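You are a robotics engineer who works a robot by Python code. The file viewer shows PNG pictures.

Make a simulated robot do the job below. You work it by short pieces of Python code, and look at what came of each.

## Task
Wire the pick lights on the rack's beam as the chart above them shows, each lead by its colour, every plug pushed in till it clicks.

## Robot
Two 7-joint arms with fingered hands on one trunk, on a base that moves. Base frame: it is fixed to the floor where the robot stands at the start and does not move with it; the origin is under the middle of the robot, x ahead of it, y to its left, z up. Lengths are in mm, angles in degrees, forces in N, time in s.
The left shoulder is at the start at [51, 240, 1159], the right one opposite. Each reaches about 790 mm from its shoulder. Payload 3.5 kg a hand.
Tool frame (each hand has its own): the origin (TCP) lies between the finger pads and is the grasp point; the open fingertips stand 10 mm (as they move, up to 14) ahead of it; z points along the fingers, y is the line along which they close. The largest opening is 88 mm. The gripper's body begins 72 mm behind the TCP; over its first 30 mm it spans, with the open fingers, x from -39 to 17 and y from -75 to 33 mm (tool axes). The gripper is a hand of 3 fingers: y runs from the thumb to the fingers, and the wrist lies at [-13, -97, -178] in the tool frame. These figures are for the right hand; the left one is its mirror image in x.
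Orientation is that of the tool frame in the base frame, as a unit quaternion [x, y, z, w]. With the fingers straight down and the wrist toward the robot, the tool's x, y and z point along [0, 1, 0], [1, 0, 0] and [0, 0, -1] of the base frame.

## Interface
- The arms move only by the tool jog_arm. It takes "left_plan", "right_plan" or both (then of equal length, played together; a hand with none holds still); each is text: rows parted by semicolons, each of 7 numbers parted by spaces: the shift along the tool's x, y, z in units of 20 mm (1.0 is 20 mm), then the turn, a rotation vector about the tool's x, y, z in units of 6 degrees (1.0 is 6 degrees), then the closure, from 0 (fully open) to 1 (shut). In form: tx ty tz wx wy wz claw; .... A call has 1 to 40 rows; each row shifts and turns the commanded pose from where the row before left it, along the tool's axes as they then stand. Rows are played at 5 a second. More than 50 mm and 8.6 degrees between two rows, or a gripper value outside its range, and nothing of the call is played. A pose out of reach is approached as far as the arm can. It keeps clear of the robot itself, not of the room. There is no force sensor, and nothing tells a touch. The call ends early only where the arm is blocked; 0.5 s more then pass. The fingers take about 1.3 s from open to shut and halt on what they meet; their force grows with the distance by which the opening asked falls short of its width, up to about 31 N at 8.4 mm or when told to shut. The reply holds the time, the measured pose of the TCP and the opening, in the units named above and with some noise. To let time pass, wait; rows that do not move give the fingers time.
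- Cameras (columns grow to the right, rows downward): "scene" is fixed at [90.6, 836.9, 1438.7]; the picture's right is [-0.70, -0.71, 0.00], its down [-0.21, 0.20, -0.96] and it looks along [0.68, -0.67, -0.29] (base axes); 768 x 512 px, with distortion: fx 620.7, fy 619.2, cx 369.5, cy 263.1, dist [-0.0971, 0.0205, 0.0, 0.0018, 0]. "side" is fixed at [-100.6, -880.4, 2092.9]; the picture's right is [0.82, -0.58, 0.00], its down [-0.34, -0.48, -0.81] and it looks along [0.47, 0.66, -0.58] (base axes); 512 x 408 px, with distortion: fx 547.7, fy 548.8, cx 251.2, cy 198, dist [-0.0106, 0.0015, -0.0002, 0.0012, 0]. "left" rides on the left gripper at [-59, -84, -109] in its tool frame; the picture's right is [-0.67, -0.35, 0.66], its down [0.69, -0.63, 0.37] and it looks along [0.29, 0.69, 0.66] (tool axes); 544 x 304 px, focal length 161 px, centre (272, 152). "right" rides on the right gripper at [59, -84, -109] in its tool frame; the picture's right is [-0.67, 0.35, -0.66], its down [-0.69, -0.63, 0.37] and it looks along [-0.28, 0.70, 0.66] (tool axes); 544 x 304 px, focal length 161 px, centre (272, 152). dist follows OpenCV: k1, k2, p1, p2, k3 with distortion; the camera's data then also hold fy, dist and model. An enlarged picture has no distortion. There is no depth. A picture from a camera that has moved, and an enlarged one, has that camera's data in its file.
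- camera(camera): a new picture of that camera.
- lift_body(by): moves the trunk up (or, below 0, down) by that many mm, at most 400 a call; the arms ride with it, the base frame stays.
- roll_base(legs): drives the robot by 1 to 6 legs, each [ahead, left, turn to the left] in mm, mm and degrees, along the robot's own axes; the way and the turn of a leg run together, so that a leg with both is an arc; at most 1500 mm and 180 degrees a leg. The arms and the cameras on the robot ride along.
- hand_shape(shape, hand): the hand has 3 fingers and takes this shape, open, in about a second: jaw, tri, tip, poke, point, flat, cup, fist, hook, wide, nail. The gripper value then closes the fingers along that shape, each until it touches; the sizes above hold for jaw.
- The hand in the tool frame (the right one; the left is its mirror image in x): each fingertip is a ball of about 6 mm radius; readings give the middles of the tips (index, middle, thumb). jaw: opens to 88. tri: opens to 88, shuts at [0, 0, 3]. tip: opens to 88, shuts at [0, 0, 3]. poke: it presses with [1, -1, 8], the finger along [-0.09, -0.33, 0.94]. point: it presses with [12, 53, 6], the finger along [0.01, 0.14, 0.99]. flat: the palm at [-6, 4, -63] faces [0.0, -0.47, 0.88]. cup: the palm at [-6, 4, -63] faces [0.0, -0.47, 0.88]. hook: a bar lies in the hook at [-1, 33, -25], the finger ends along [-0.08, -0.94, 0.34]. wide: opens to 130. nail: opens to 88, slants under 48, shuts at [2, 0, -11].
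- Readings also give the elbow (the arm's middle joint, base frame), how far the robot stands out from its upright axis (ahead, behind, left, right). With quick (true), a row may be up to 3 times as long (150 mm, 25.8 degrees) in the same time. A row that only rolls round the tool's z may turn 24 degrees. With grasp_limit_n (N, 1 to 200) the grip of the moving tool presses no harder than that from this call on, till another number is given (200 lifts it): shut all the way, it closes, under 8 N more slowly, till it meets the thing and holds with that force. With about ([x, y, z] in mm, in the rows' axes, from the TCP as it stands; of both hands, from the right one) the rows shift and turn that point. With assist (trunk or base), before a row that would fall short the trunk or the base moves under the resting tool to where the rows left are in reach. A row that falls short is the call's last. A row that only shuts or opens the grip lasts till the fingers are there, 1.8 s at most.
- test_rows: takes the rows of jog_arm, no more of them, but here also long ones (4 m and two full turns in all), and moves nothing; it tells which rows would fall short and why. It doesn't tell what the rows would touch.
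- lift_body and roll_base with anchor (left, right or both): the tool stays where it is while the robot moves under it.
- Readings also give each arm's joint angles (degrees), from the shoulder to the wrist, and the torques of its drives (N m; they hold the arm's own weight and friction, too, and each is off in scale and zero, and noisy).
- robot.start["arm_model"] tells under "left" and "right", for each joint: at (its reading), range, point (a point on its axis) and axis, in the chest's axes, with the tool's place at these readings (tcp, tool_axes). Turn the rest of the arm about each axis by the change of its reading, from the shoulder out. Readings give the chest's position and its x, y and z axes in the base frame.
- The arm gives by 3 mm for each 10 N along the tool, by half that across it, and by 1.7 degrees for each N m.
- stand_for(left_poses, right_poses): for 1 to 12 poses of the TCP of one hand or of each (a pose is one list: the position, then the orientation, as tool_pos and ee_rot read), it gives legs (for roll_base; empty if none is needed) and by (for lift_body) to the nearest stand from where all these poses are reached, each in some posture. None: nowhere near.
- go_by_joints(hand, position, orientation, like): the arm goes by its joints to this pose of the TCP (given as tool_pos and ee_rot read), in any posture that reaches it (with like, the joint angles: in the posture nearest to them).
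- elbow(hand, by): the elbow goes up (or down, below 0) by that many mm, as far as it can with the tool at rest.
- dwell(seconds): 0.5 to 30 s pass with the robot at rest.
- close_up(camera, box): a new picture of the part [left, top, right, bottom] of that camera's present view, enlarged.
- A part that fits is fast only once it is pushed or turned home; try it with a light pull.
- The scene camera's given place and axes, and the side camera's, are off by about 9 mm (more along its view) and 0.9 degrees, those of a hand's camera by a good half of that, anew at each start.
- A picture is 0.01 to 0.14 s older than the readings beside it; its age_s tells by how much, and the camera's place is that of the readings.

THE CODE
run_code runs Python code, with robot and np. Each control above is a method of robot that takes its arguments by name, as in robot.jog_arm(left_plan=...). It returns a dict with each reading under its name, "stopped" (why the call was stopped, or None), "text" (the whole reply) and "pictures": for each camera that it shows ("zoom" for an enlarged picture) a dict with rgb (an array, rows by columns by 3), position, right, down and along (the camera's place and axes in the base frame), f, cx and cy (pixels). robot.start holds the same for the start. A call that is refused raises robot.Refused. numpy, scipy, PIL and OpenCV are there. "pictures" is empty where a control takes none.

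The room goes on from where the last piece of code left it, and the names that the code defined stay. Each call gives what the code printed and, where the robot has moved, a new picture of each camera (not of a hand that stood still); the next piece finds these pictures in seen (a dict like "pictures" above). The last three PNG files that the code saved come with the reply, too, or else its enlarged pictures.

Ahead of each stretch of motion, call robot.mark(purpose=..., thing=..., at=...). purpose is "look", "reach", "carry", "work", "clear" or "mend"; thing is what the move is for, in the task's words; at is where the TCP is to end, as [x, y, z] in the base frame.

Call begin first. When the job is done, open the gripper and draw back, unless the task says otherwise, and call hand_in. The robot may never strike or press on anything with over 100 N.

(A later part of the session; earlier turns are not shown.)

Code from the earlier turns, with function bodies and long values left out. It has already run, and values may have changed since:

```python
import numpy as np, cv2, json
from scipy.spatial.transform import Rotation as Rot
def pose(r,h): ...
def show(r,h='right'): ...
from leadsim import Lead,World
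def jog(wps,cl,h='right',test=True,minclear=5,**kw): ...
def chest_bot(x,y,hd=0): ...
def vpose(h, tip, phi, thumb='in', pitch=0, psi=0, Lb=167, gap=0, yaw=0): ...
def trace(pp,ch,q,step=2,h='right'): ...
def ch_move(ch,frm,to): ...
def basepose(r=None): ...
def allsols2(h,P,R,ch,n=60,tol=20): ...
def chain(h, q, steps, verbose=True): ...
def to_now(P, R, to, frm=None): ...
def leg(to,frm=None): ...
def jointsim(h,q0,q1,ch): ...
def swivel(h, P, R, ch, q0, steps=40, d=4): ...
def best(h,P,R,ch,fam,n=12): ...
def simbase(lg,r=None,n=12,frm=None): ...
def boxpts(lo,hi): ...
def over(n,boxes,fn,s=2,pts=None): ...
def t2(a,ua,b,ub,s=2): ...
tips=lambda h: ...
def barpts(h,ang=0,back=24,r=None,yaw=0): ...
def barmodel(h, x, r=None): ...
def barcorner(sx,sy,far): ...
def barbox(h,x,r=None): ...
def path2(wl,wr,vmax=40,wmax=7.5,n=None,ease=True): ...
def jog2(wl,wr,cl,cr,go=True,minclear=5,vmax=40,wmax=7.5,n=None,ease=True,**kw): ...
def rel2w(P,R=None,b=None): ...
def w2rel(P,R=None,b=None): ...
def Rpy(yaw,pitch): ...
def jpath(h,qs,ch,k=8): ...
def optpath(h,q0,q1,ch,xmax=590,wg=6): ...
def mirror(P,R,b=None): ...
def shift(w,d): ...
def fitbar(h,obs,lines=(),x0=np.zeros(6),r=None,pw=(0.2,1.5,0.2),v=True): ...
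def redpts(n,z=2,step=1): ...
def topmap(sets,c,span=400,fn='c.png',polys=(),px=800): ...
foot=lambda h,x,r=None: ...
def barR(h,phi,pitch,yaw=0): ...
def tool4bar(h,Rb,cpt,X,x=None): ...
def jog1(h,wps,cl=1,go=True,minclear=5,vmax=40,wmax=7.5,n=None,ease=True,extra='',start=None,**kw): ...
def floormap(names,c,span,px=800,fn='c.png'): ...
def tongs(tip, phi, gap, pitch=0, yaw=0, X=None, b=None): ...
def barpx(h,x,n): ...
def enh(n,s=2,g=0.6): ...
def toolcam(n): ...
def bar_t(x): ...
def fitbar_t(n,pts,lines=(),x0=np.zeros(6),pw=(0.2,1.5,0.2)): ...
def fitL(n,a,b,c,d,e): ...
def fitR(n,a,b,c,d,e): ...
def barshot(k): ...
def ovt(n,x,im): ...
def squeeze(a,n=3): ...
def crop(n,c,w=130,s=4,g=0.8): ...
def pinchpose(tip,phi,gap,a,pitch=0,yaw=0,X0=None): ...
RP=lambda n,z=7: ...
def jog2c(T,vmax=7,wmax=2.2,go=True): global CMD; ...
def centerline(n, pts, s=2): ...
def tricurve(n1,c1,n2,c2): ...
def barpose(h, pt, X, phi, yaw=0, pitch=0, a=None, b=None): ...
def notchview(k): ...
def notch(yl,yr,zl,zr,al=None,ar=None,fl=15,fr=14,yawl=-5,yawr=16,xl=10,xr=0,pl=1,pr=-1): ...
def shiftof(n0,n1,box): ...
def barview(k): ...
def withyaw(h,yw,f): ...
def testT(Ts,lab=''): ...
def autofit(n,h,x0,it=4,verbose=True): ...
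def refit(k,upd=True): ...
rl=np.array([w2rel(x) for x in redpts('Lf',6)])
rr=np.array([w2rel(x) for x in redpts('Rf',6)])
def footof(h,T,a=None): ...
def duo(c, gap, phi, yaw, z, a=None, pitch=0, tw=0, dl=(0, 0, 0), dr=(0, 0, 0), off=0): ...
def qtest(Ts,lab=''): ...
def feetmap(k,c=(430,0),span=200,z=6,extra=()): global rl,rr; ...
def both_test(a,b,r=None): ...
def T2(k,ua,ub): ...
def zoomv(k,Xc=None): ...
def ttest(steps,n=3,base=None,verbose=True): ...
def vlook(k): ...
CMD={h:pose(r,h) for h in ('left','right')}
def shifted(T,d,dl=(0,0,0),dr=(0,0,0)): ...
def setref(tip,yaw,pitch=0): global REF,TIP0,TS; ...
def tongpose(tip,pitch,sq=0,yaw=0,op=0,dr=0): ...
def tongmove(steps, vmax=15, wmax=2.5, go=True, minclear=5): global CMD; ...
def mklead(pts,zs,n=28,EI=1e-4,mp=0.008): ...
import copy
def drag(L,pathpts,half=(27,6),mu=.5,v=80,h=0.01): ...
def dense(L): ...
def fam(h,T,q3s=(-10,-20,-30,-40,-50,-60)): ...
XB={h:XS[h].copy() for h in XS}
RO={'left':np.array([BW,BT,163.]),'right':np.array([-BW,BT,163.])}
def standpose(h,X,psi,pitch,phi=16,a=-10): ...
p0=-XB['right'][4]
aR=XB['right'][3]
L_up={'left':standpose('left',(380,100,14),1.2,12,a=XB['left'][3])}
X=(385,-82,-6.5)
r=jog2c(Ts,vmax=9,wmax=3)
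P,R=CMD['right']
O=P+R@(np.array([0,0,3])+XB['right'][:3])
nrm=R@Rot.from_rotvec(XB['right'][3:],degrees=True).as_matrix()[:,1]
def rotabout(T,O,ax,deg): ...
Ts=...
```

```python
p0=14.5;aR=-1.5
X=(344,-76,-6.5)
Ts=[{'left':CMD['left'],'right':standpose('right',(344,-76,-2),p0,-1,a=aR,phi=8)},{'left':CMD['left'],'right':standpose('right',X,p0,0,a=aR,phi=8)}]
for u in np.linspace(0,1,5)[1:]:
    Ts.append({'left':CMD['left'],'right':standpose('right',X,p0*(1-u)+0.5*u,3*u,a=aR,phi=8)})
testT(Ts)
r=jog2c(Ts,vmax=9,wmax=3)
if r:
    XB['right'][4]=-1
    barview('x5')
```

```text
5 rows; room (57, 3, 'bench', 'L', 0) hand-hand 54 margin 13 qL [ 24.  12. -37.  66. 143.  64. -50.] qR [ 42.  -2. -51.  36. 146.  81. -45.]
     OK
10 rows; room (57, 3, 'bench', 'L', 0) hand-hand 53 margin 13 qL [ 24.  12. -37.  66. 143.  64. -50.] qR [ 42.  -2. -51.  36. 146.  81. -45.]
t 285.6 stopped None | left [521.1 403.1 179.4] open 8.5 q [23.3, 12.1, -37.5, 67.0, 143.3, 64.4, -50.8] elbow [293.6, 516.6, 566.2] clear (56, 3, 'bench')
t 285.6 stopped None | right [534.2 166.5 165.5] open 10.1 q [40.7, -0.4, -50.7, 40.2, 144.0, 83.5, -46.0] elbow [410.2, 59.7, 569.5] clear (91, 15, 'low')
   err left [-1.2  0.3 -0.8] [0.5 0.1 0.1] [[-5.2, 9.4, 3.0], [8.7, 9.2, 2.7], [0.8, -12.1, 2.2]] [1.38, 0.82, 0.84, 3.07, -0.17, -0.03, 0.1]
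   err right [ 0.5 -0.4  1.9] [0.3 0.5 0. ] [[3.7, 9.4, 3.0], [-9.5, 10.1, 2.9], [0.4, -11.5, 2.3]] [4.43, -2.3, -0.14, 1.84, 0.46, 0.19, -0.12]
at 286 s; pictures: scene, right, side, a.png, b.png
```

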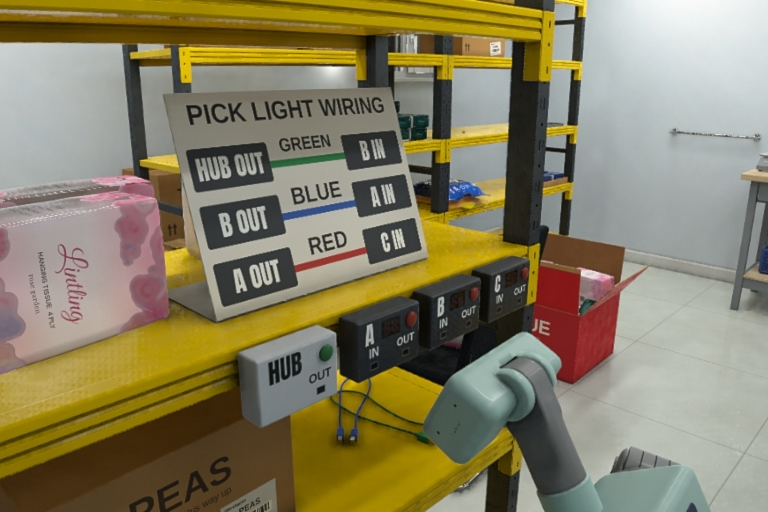

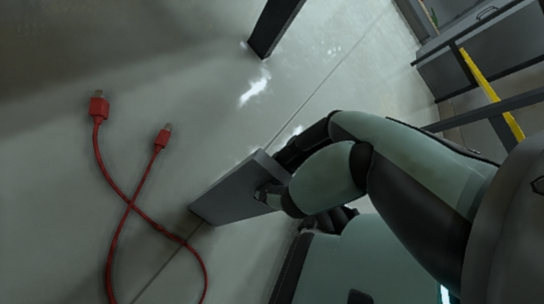

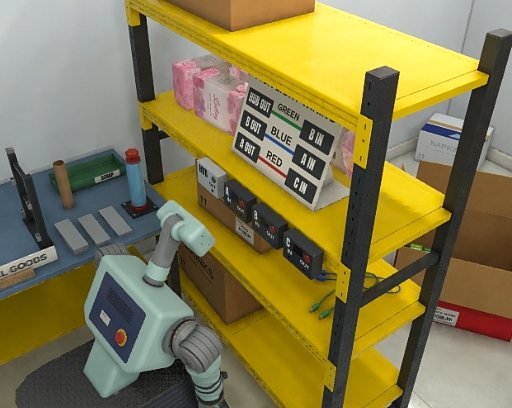

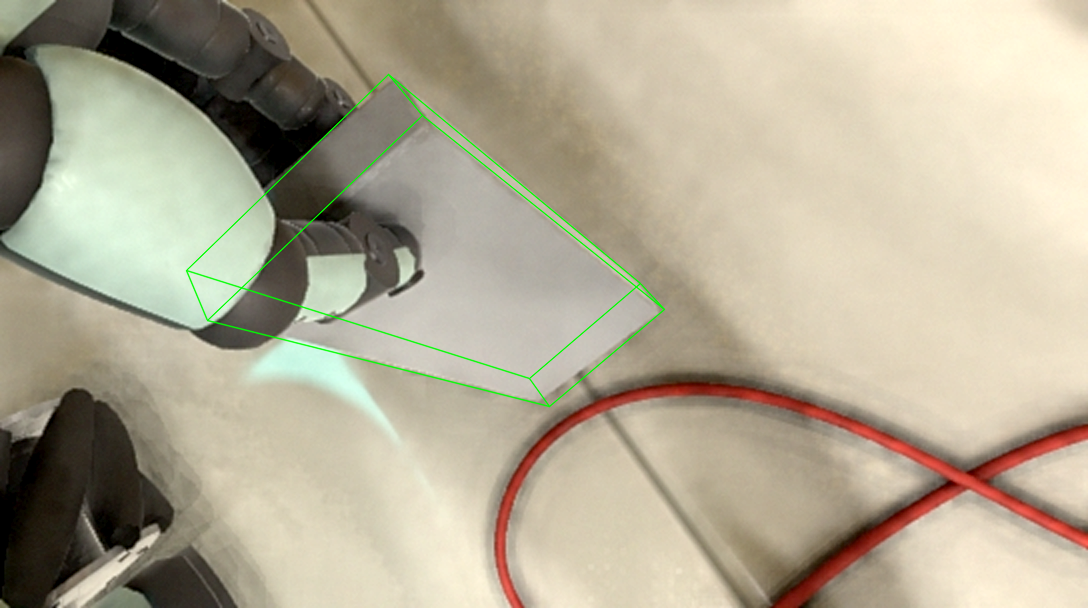

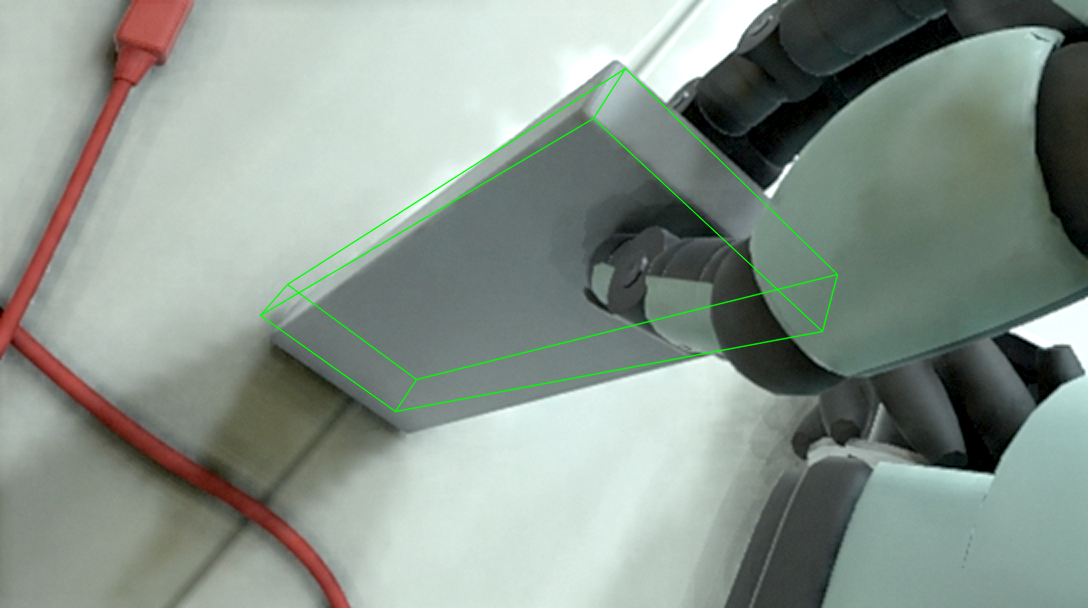

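```python
XB['right']=fitR('Rx5',(616,59),(584,110),(269,339),(405,434),(690,358))
pts=[(477,-85),(463,-52),(450,-21),(425,27),(390,58),(350,68),(312,56),(299,28),(312,-3),(350,-18),(400,-19),(450,-22),(490,-33),(525,-54),(550,-76)]
zs=[7.5,7.5,7.2,5,2.4,2.4,2.4,2.4,2.4,2.4,2.4,2.4,3,5.5,7.5]
for k,(EI,mp) in enumerate(((1e-4,0.008),(3e-4,0.008))):
    L0=mklead(pts,zs,EI=EI,mp=mp);res=[]
    for end in ((150,28),(150,-30),(150,-90)):
        L=drag(L0,[(365,25),(335,25),end]);res.append(L);print(L.N[0]*1e3,L.N[-1]*1e3)
    topmap([(dense(L0),(0,0,0))]+[(dense(L),c) for L,c in zip(res,((255,0,0),(0,160,0),(0,0,255)))],(350,-30),520,fn='ab'[k]+'.png')
```

```text
Rx5 [-0.7 -0.   2.5  0.5 -3.6  0.4] res [-0.   0.5  0.  -0.6 -0.4 -0.   0.4 -0.1  0.1]
len 577.4026133968508
[395.2 -53.    7.5] [424.9 -49.4   7.5]
[408.6 -73.1   7.5] [425.3 -59.9   7.5]
[411.6 -85.2   7.5] [425.4 -71.    7.5]
len 577.4026133968508
[382.4 -52.3   7.4] [420.9 -48.3   7.5]
[394.2 -71.9   7.4] [421.9 -59.7   7.5]
[396.7 -85.5   7.4] [422.2 -70.7   7.5]
at 286 s; pictures: a.png, b.png
```

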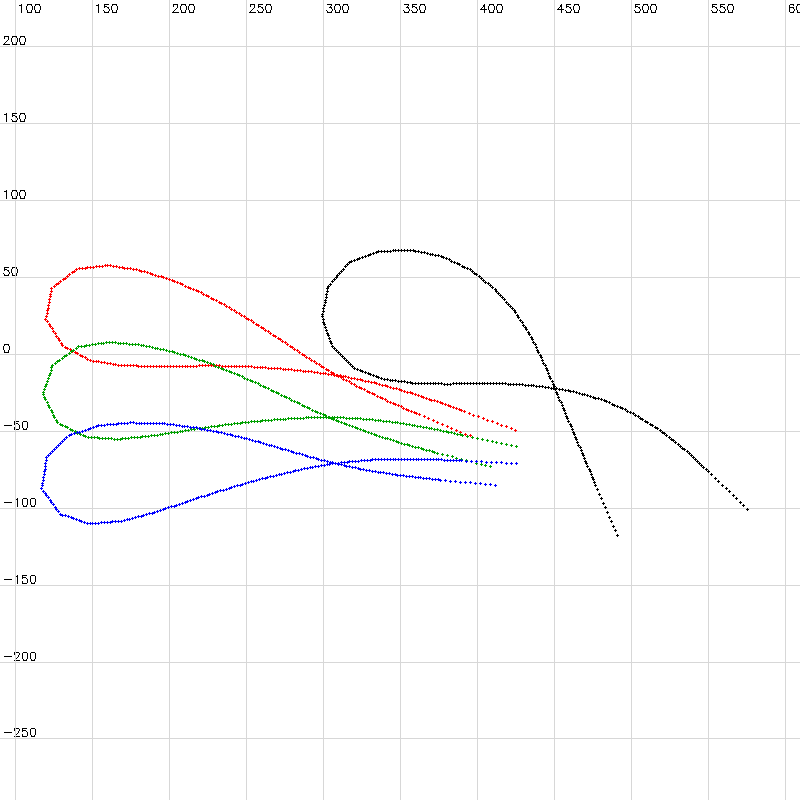

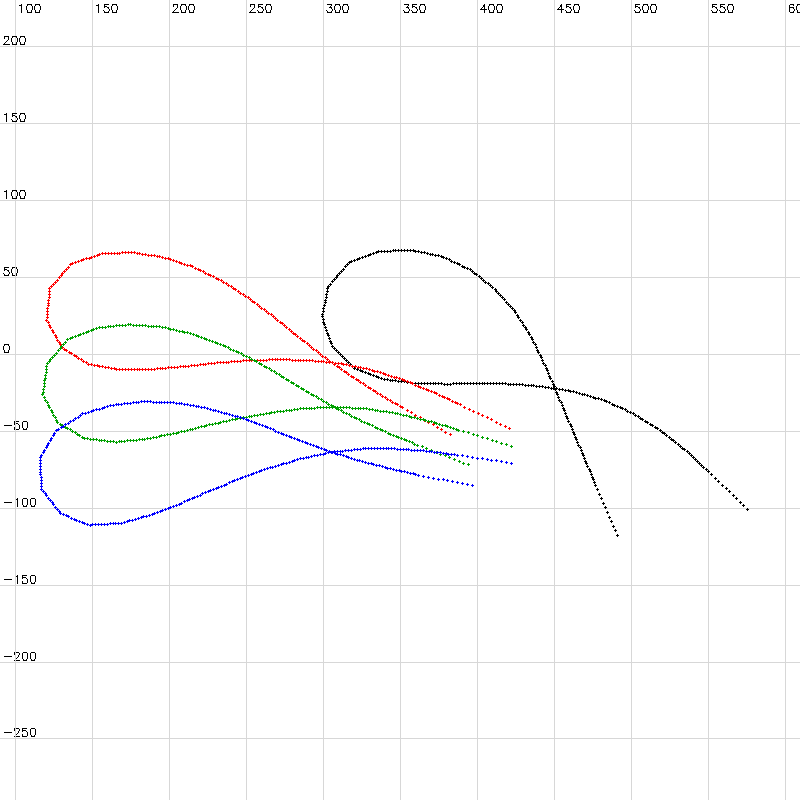

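```python
def drag2(L,pegs,moves,mu=.5,v=80,h=0.01):
    L=copy.deepcopy(L);W=World([L],[],mu=mu,muc=.4,r=.0024);pegs=np.array(pegs,float);half=np.array([15,6])
    for m in moves:
        m=np.array(m,float)*np.ones_like(pegs);n=int(np.linalg.norm(m,axis=1).max()/v/h)+1
        for i in range(n):
            pegs=pegs+m/n;W.boxes=[(np.r_[c-[0,6],-5]*1e-3,np.r_[c+[30,6],100]*1e-3) for c in pegs];W.step(h)
    W.boxes=[]
    for i in range(40):W.step(h)
    return L
for k,(EI,mp) in enumerate(((1e-4,0.008),(3e-4,0.008))):
    L0=mklead(pts,zs,EI=EI,mp=mp);res=[]
    for pegs,mv in (([(355,25),(478,-62)],[(-225,0)]),([(355,25),(478,-62)],[[(0,0),(-15,-35)],(-225,0)]),([(355,25),(478,-62)],[[(0,0),(-40,-25)],(-225,-30)])):
        L=drag2(L0,pegs,mv);res.append(L);print(L.N[0]*1e3,L.N[-1]*1e3)
    topmap([(dense(L0),(0,0,0))]+[(dense(L),c) for L,c in zip(res,((255,0,0),(0,160,0),(0,0,255)))],(350,-30),520,fn='ab'[k]+'.png')
```

```text
len 577.4026133968508
[ 297.5 -109.6    7.4] [437.  -53.1   7.5]
[ 262.  -142.9    7.4] [435.8 -53.4   7.5]
[ 242.3 -168.7    7.4] [434.4 -58.3   7.5]
len 577.4026133968508
[ 270.  -119.9    7.4] [431.6 -53.2   7.5]
[ 244.4 -147.4    7.4] [429.8 -55.2   7.5]
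[ 206.5 -148.5    7.4] [430.  -53.7   7.5]
at 286 s; pictures: a.png, b.png
```

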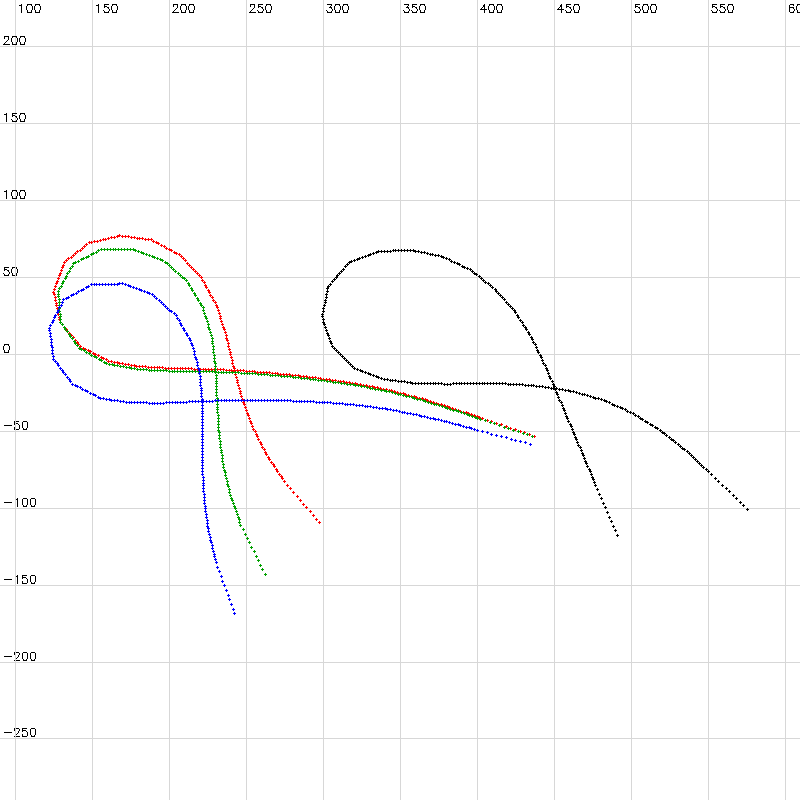

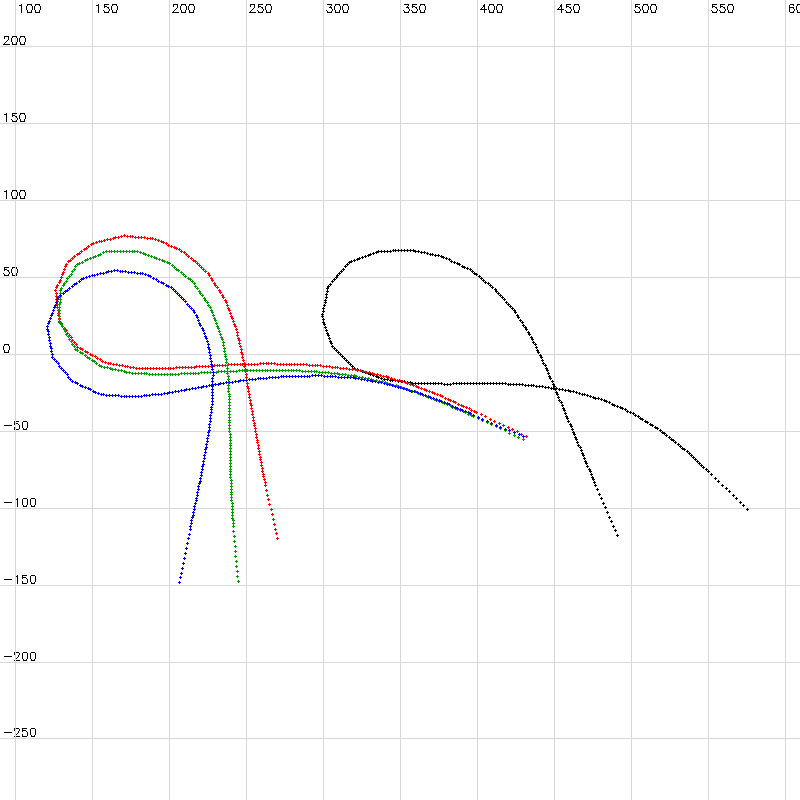

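```python
XB['left'][3:]=[-5.5,7.3,-3];XB['right'][3:]=[-3,-8.5,0.4]
sp=lambda h,X,pitch,phi:barpose(h,RO[h],X,phi,0,pitch)
Ta={'left':sp('left',(360,70,22),10,15),'right':sp('right',(385,-80,22),6,12)}
Tb={'left':sp('left',(358,34,17),12,13),'right':sp('right',(480,-68,20),19,13)}
Tc={'left':sp('left',(358,32,-2),12,13),'right':sp('right',(482,-68,-1.5),20,13)}
testT([Ta,Tb,Tc])
robot.mark(purpose='mend',thing='red lead on the floor: drag it clear of the rack',at=[float(v) for v in Tc['left'][0]])
r=jog2c([Ta,Tb,Tc],vmax=16,wmax=3.5)
if r:
    barview('x6');feetmap('x6',(450,0),400,z=4)
    for h in ('left','right'):print(h,[w2rel(x).round(1) for x in foot(h,XB[h])])
```

```text
6 rows; room (57, 3, 'bench', 'L', 0) hand-hand -2 margin 17 qL [ 29.  -3. -43.  45. 121.  67. -29.] qR [ 47.  -4. -51.  19. 130.  56.  -7.]
     OK
11 rows; room (57, 3, 'bench', 'L', 0) hand-hand -2 margin 17 qL [ 29.  -3. -43.  45. 121.  67. -29.] qR [ 47.  -4. -52.  19. 130.  56.  -7.]
at 286 s; pictures: scene, side
```

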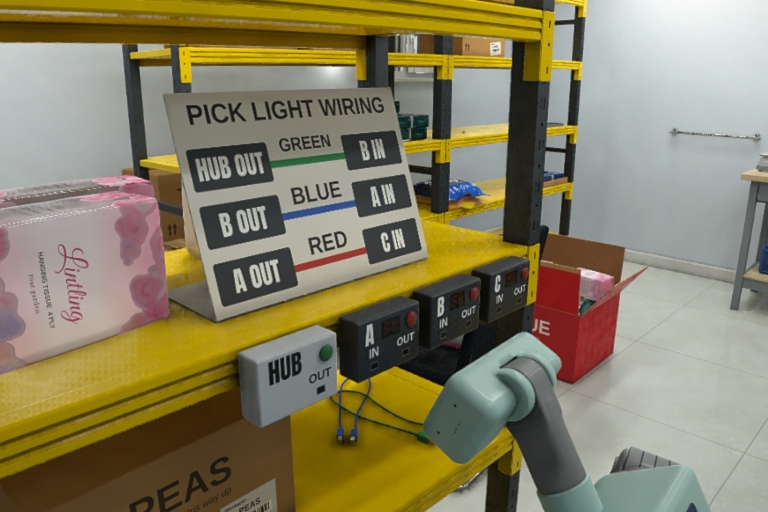

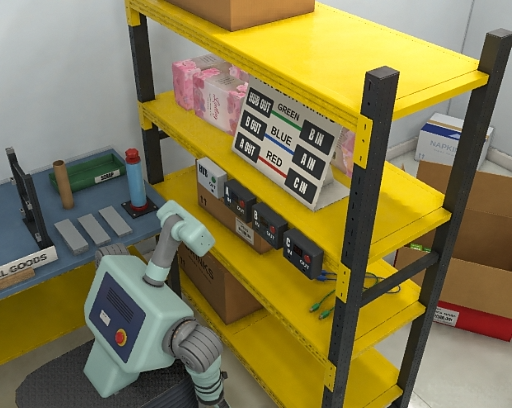

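```python
Ta={'left':sp('left',(360,70,22),10,17),'right':sp('right',(385,-80,22),6,14)}
Tb={'left':sp('left',(358,36,17),11,16),'right':sp('right',(479,-68,20),16,19)}
Tc={'left':sp('left',(358,34,-2),11,16),'right':sp('right',(481,-68,-1.5),16,19)}
r=jog2c([Ta,Tb,Tc],vmax=16,wmax=3.5)
if r:
    barview('x6');feetmap('x6',(450,0),400,z=4)
    for h in ('left','right'):print(h,[w2rel(x).round(1) for x in foot(h,XB[h])])
```

```text
11 rows; room (39, 15, 'low', 'R', 11) hand-hand 54 margin 19 qL [ 27.  -0. -41.  49. 126.  63. -32.] qR [ 43.   4. -46.  34. 139.  52. -21.]
t 288.6 stopped None | left [508.8 334.7 165.9] open 8.5 q [30.4, 4.0, -52.3, 51.0, 133.1, 67.0, -27.9] elbow [324.2, 469.7, 563.6] clear (79, 1, 'bench')
t 288.6 stopped None | right [635.2 150.6 163. ] open 10.1 q [41.7, 5.3, -46.4, 38.0, 138.8, 53.5, -21.7] elbow [425.2, 31.3, 571.3] clear (42, 15, 'low')
   err left [-0.5 -0.2  1. ] [ 0.4  0.  -0.1] [[-5.2, 10.2, 3.3], [8.7, 9.2, 2.7], [0.8, -12.1, 2.2]] [1.84, -1.23, 0.59, 2.6, -0.21, 0.05, 0.08]
   err right [ 0.9 -1.3  2.1] [ 0.3  0.5 -0.4] [[6.0, 8.7, 2.7], [-9.0, 11.6, 3.2], [0.0, -12.2, 1.6]] [7.19, -0.54, 0.48, 2.3, -0.25, 0.12, -0.04]
left [array([410.2,  21. ,  13. ]), array([410.8,  32.5,   9.7]), array([357.2,  32.5,  -0.7]), array([356.6,  21. ,   2.6])]
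right [array([482.2, -57.4,   4.7]), array([483.4, -68.8,   0.9]), array([535.7, -68.6,  16.5]), array([534.5, -57.2,  20.3])]
at 289 s; pictures: scene, right, left, side, a.png, b.png, c.png
```

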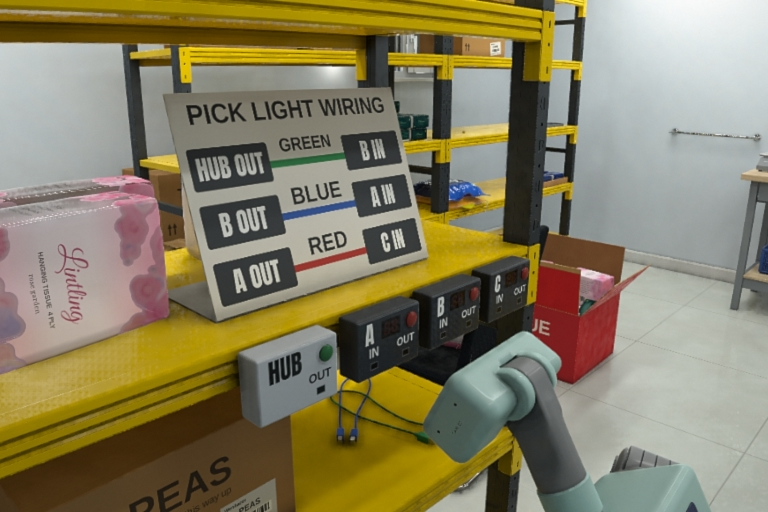

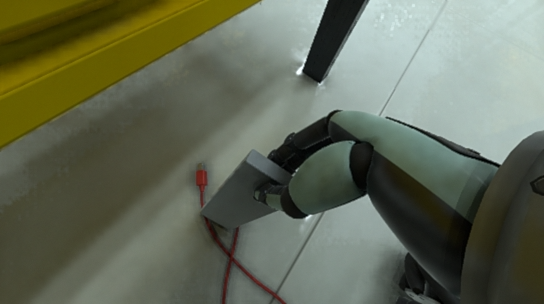

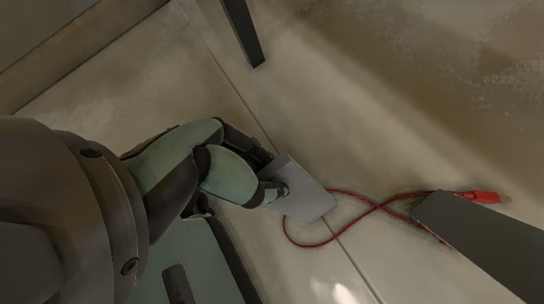

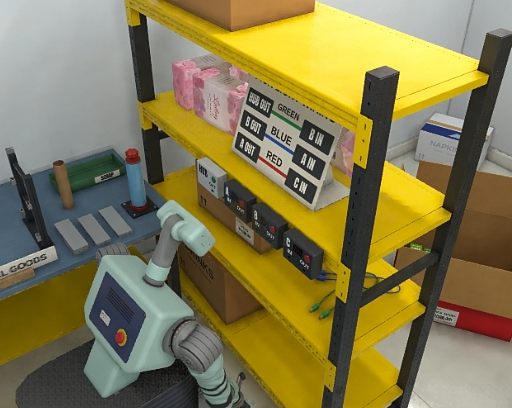

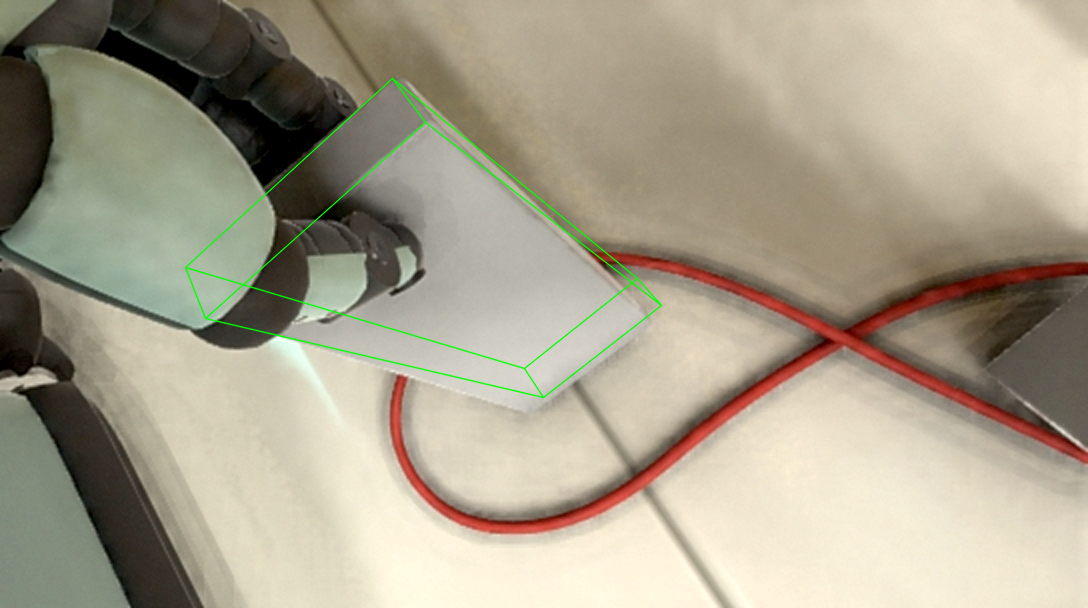

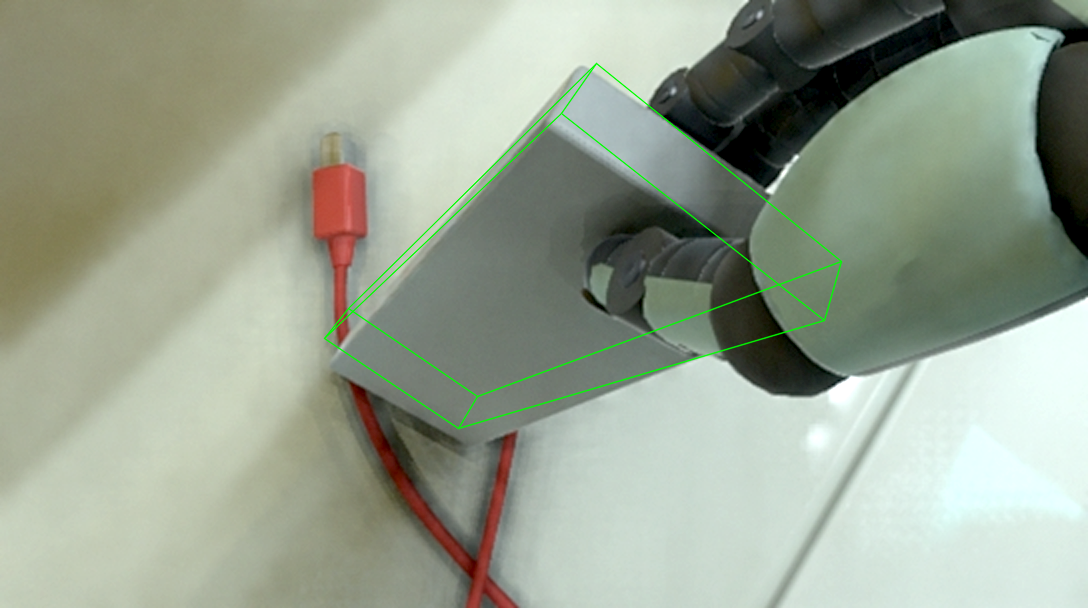

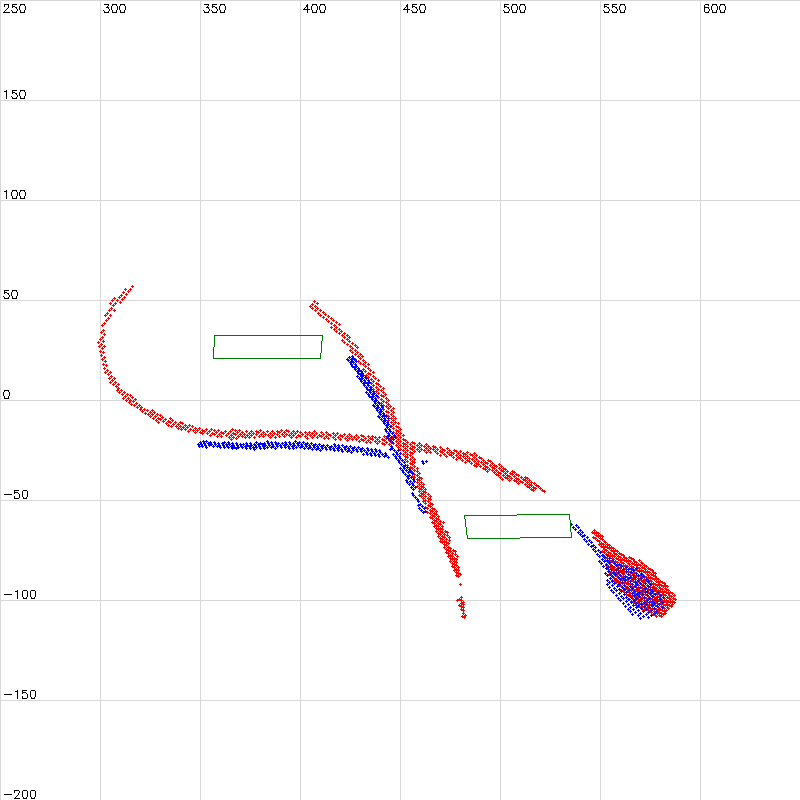

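```python
Td=shifted(CMD,(0,0,0),dl=(0,0,-2.7),dr=(0,0,-2))
r=jog2c([Td],vmax=3,wmax=2)
b_old=basepose();CR={h:w2rel(*CMD[h]) for h in CMD}
r=robot.roll_base(legs=[[-230,-35,0]]);show(r,'left');show(r,'right');print(basepose())
CMD={h:rel2w(*CR[h]) for h in CR}
for h in CMD:print(pose(r,h)[0]-CMD[h][0])
barview('x7');feetmap('x7',(520,0),500,z=4)
```

```text
1 rows; room (39, 15, 'low', 'R', 0) hand-hand 54 margin 25 qL [ 32.   3. -52.  47. 133.  65. -26.] qR [ 44.   3. -46.  32. 139.  50. -19.]
t 289.4 stopped None | left [508.9 334.6 164.2] open 8.5 q [30.8, 3.6, -52.1, 49.7, 133.1, 66.1, -27.3] elbow [323.5, 466.5, 562.1] clear (79, 1, 'bench')
t 289.4 stopped None | right [634.2 150.8 160.2] open 10.3 q [42.3, 4.6, -46.2, 35.9, 138.7, 52.2, -20.6] elbow [426.5, 35.2, 575.0] clear (42, 15, 'low')
   err left [-0.4 -0.3  2. ] [ 0.3  0.  -0. ] [[-5.4, 9.7, 3.1], [8.7, 9.2, 2.7], [-0.7, -12.4, 1.6]] [0.6, -1.08, 0.23, 2.02, 0.28, -0.08, 0.0]
   err right [-0.1 -1.   1.3] [ 0.3  0.5 -0.4] [[6.0, 8.7, 2.7], [-8.5, 10.3, 2.2], [1.0, -11.3, 1.4]] [8.2, -0.39, 0.25, 1.88, -0.32, -0.01, 0.04]
t 291.7 stopped None | left [281.7 277.6 161.5] open 9.5 q [30.9, 3.3, -52.1, 49.2, 132.9, 66.0, -27.0] elbow [96.0, 404.4, 564.0] clear (127, 0, 'sign')
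t 291.7 stopped None | right [405.6  95.1 159.7] open 9.2 q [42.2, 4.7, -46.1, 36.2, 138.9, 52.4, -21.0] elbow [198.0, -21.1, 570.4] clear (269, 15, 'low')
[-62.9 173.6   5. ]
[-2.3 -2.8 -0.7]
[-2.7 -1.8  0.8]
at 292 s; pictures: scene, right, left, side, a.png, b.png, c.png
```

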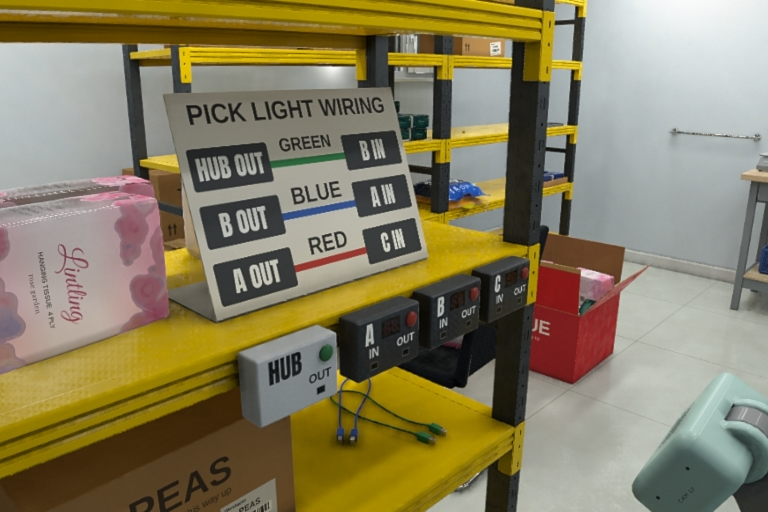

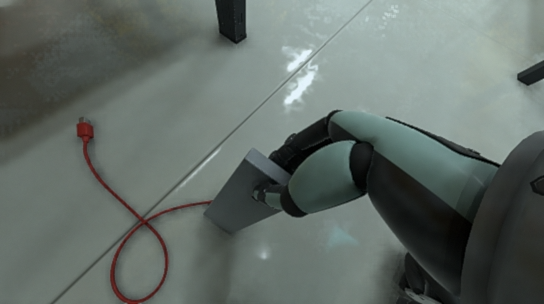

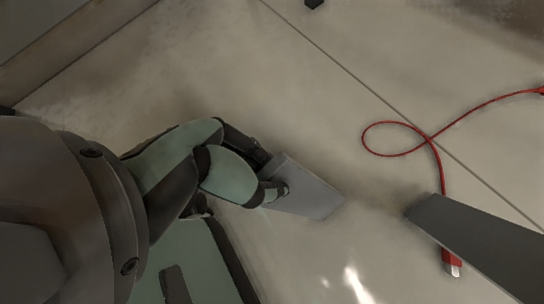

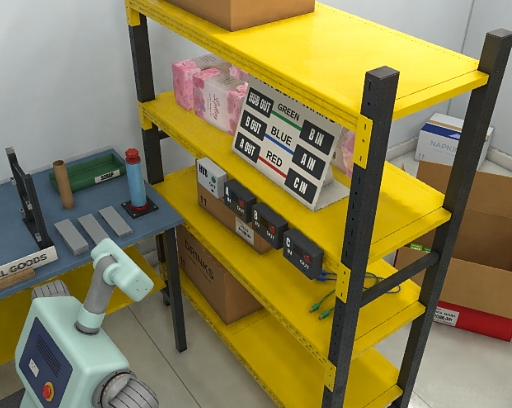

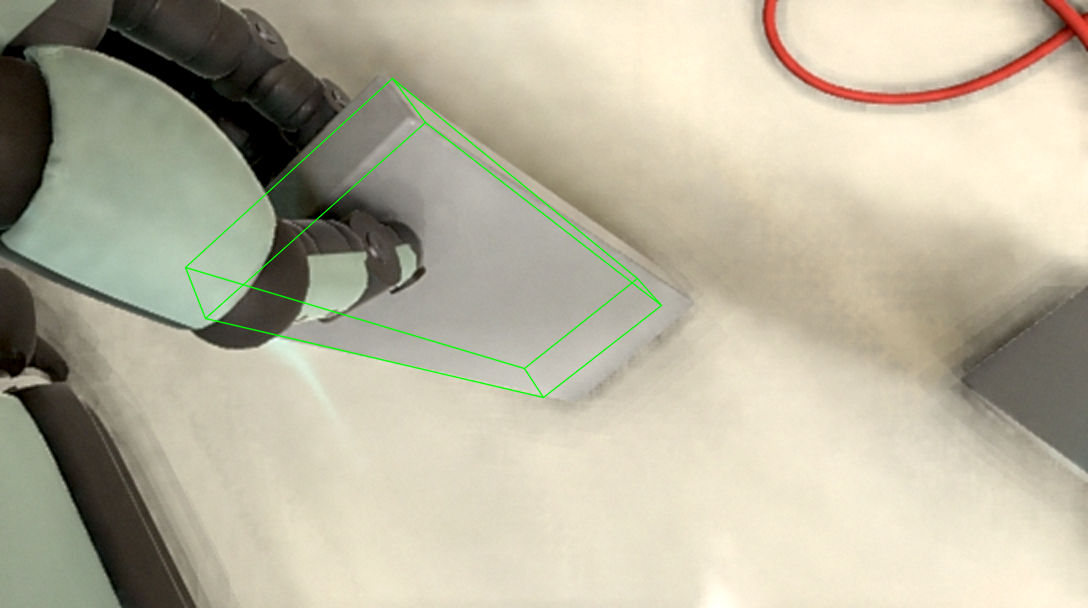

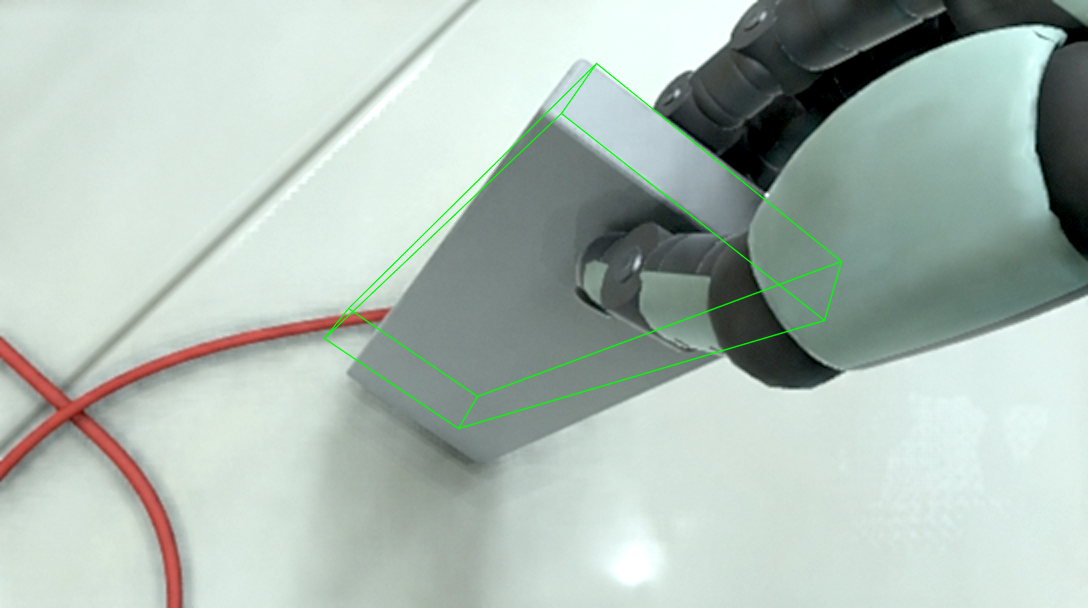

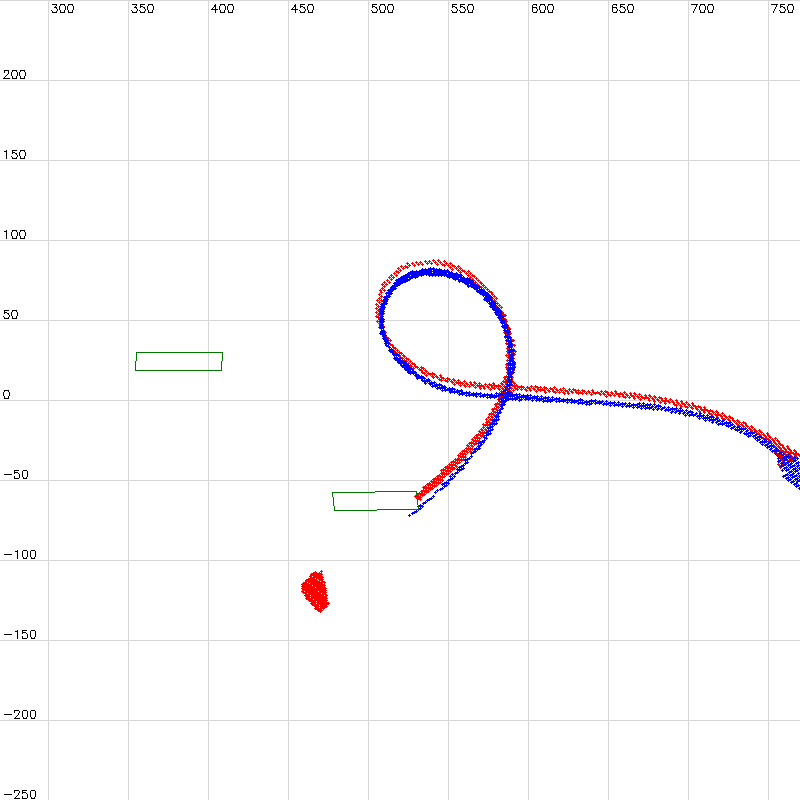

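```python
XB['left']=fitL('Lx7',(385,74),(413,119),(696,300),(573,403),(320,347))
XB['right']=fitR('Rx7',(582,58),(541,110),(346,374),(483,466),(690,369))
b_now=basepose();obs=np.array([w2rel(rel2w(x),b=b_old) for x in np.vstack([rl,rr])[::2]])
mv=w2rel([b_now[0],b_now[1],0],b=b_old)[:2];print(mv)
sets=[(obs,(0,0,0))];cols=[(255,0,0),(0,160,0),(0,0,255),(200,0,200),(0,180,180)]
for (EI,mp),c in zip(((1e-4,0.004),(3e-4,0.004),(3e-4,0.008),(6e-4,0.005),(1.2e-3,0.006)),cols):
    L0=mklead(pts,zs,EI=EI,mp=mp);L=drag2(L0,[(479,-63)],[mv],v=150);sets.append((dense(L),c))
topmap(sets,(400,-30),520,fn='a.png')
```

```text
Lx7 [ 2.  -0.9  4.  -3.2  4.2 -3.9] res [-1.3  0.9  0.8 -0.7 -1.4  1.7  1.5 -1.3  1. ]
Rx7 [ -0.4  -0.5   3.   -1.4 -13.3   1.7] res [-1.1  1.   1.1 -1.2  0.5  0.5 -0.5 -0.7  0.2]
[-229.6  -32.6]
len 577.4026133968508
len 577.4026133968508
len 577.4026133968508
len 577.4026133968508
len 577.4026133968508
at 292 s; pictures: a.png
```

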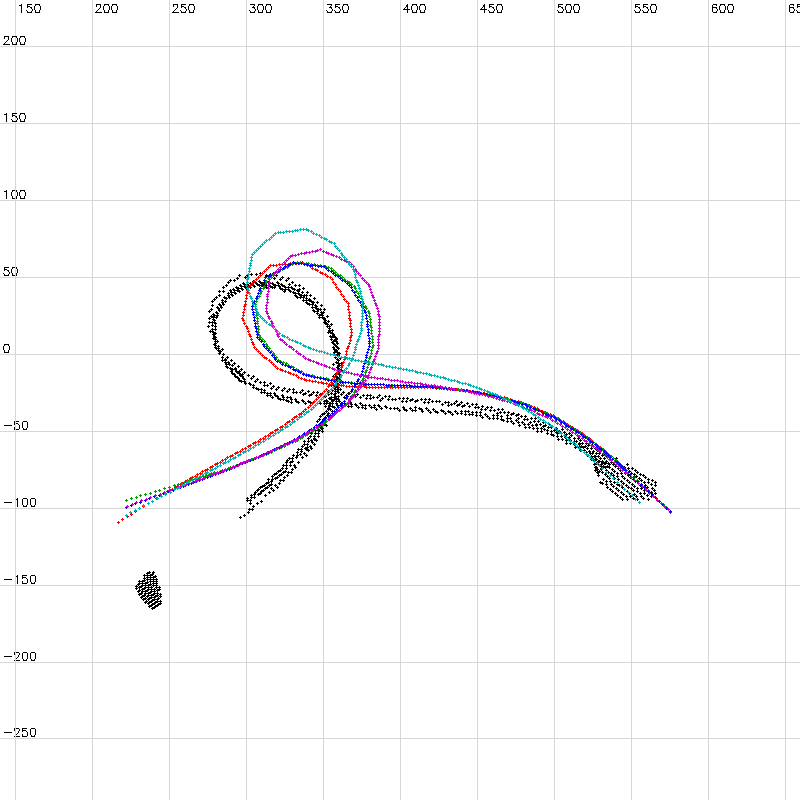

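```python
XB['left'][3:]=[-4.5,7,-3];XB['right'][3:]=[-3,-12,1]
DZ={'left':-3.3,'right':-2.5}
Ta=shifted(CMD,(0,0,24));Tb=duo((425,10),34,24,22,30,pitch=6)
Tc=duo((425,10),22,24,22,6,pitch=2);Td=duo((425,10),6,14,22,4,pitch=0,a=-19)
testT([Ta,Tb]);testT([Ta,Tb,Tc]);testT([Ta,Tb,Tc,Td])
lg=leg((45,35,12)); print(lg)
```

```text
5 rows; room (127, 0, 'sign', 'L', 0) hand-hand 54 margin 6 qL [ 30.   5. -42.  57. 144.  70. -26.] qR [ 40.  12. -50.  51. 158.  51. -52.]
     OK
 6 rows; room (127, 0, 'sign', 'L', 0) hand-hand 54 margin 2 qL [ 37.   1. -39.  43. 151.  62. -27.] qR [ 47.   3. -46.  31. 162.  43. -54.]
     OK
 7 rows; room (127, 0, 'sign', 'L', 0) hand-hand 31 margin 2 qL [ 39.   0. -38.  42. 157.  59. -30.] qR [ 45.  -1. -32.  33. 162.  43. -69.]
     OK
[86.3, -153.1, 7.0]
at 292 s; pictures: scene, side
```

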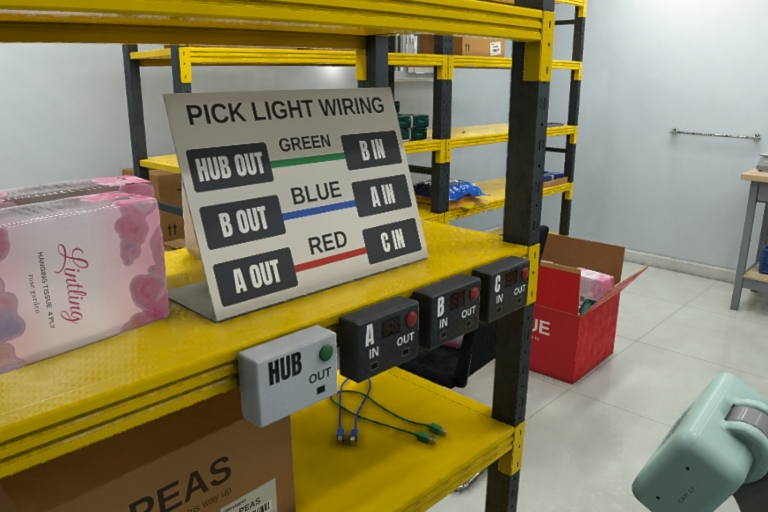

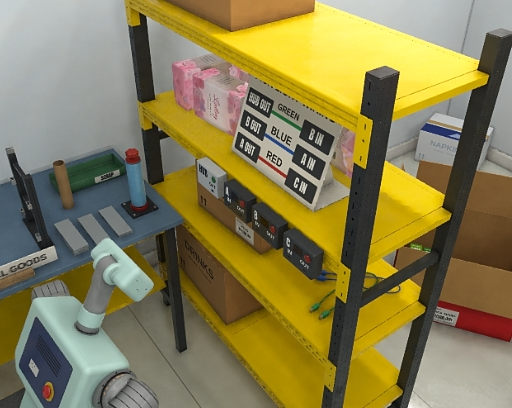

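```python
Tb=duo((425,4),36,24,8,30,pitch=5)
robot.mark(purpose='mend',thing='red lead on the floor: straddle its nearer plug to tow it',at=[float(v) for v in rel2w((420,70,180),b=np.array([83,-70,28]))])
r=jog2c([Ta,Tb],vmax=18,wmax=3.5)
def ride(lg):
    global CMD
    CR={h:w2rel(*CMD[h]) for h in CMD}
    r=robot.roll_base(legs=lg);show(r,'left');show(r,'right');print(basepose())
    CMD={h:rel2w(*CR[h]) for h in CR};print([ (pose(r,h)[0]-CMD[h][0]).round(1) for h in CMD]);return r
if r:
    r=ride([leg((83,-70,28))])
    barview('x8');feetmap('x8',(480,0),400,z=5)
```

```text
7 rows; room (125, 1, 'sign', 'L', 5) hand-hand 54 margin 12 qL [ 34.   9. -44.  57. 151.  66. -39.] qR [ 37.  10. -48.  54. 152.  59. -42.]
t 293.5 stopped None | left [325.5 302.4 177.7] open 9.5 q [32.3, 8.8, -43.2, 58.5, 150.2, 65.9, -39.8] elbow [109.0, 439.6, 563.5] clear (124, 3, 'bench')
t 293.5 stopped None | right [365.3 120.4 179.8] open 10.5 q [35.2, 11.1, -47.4, 57.2, 150.6, 59.6, -42.7] elbow [172.9, -62.7, 561.6] clear (294, 15, 'low')
   err left [-1.8 -0.8 -0.9] [ 0.4  0.2 -0. ] [[-5.1, 8.8, 2.7], [8.6, 9.3, 2.4], [0.1, -12.2, 1.9]] [3.03, 0.0, 0.86, 3.12, -0.24, -0.02, 0.14]
   err right [-2.1 -0.4  1.4] [ 0.4  0.4 -0.6] [[4.6, 8.9, 3.1], [-9.4, 11.6, 3.7], [0.6, -11.4, 2.2]] [5.89, -0.3, 0.46, 3.16, -0.14, -0.12, -0.01]
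t 295.5 stopped None | left [386.8 201.2 178. ] open 8.9 q [32.3, 8.8, -43.3, 58.6, 150.0, 65.9, -39.7] elbow [136.2, 240.5, 564.1] clear (250, 15, 'low')
t 295.5 stopped None | right [495.3  49.9 181. ] open 10.9 q [35.3, 11.0, -47.4, 57.0, 150.4, 59.8, -42.7] elbow [390.2, -196.0, 565.5] clear (166, 19, 'low')
[ 84.1 -69.8  28.6]
[array([-3.2, -3.5, -0.6]), array([-4.3, -3.5,  2.6])]
at 296 s; pictures: scene, right, left, side, a.png, b.png, c.png
```

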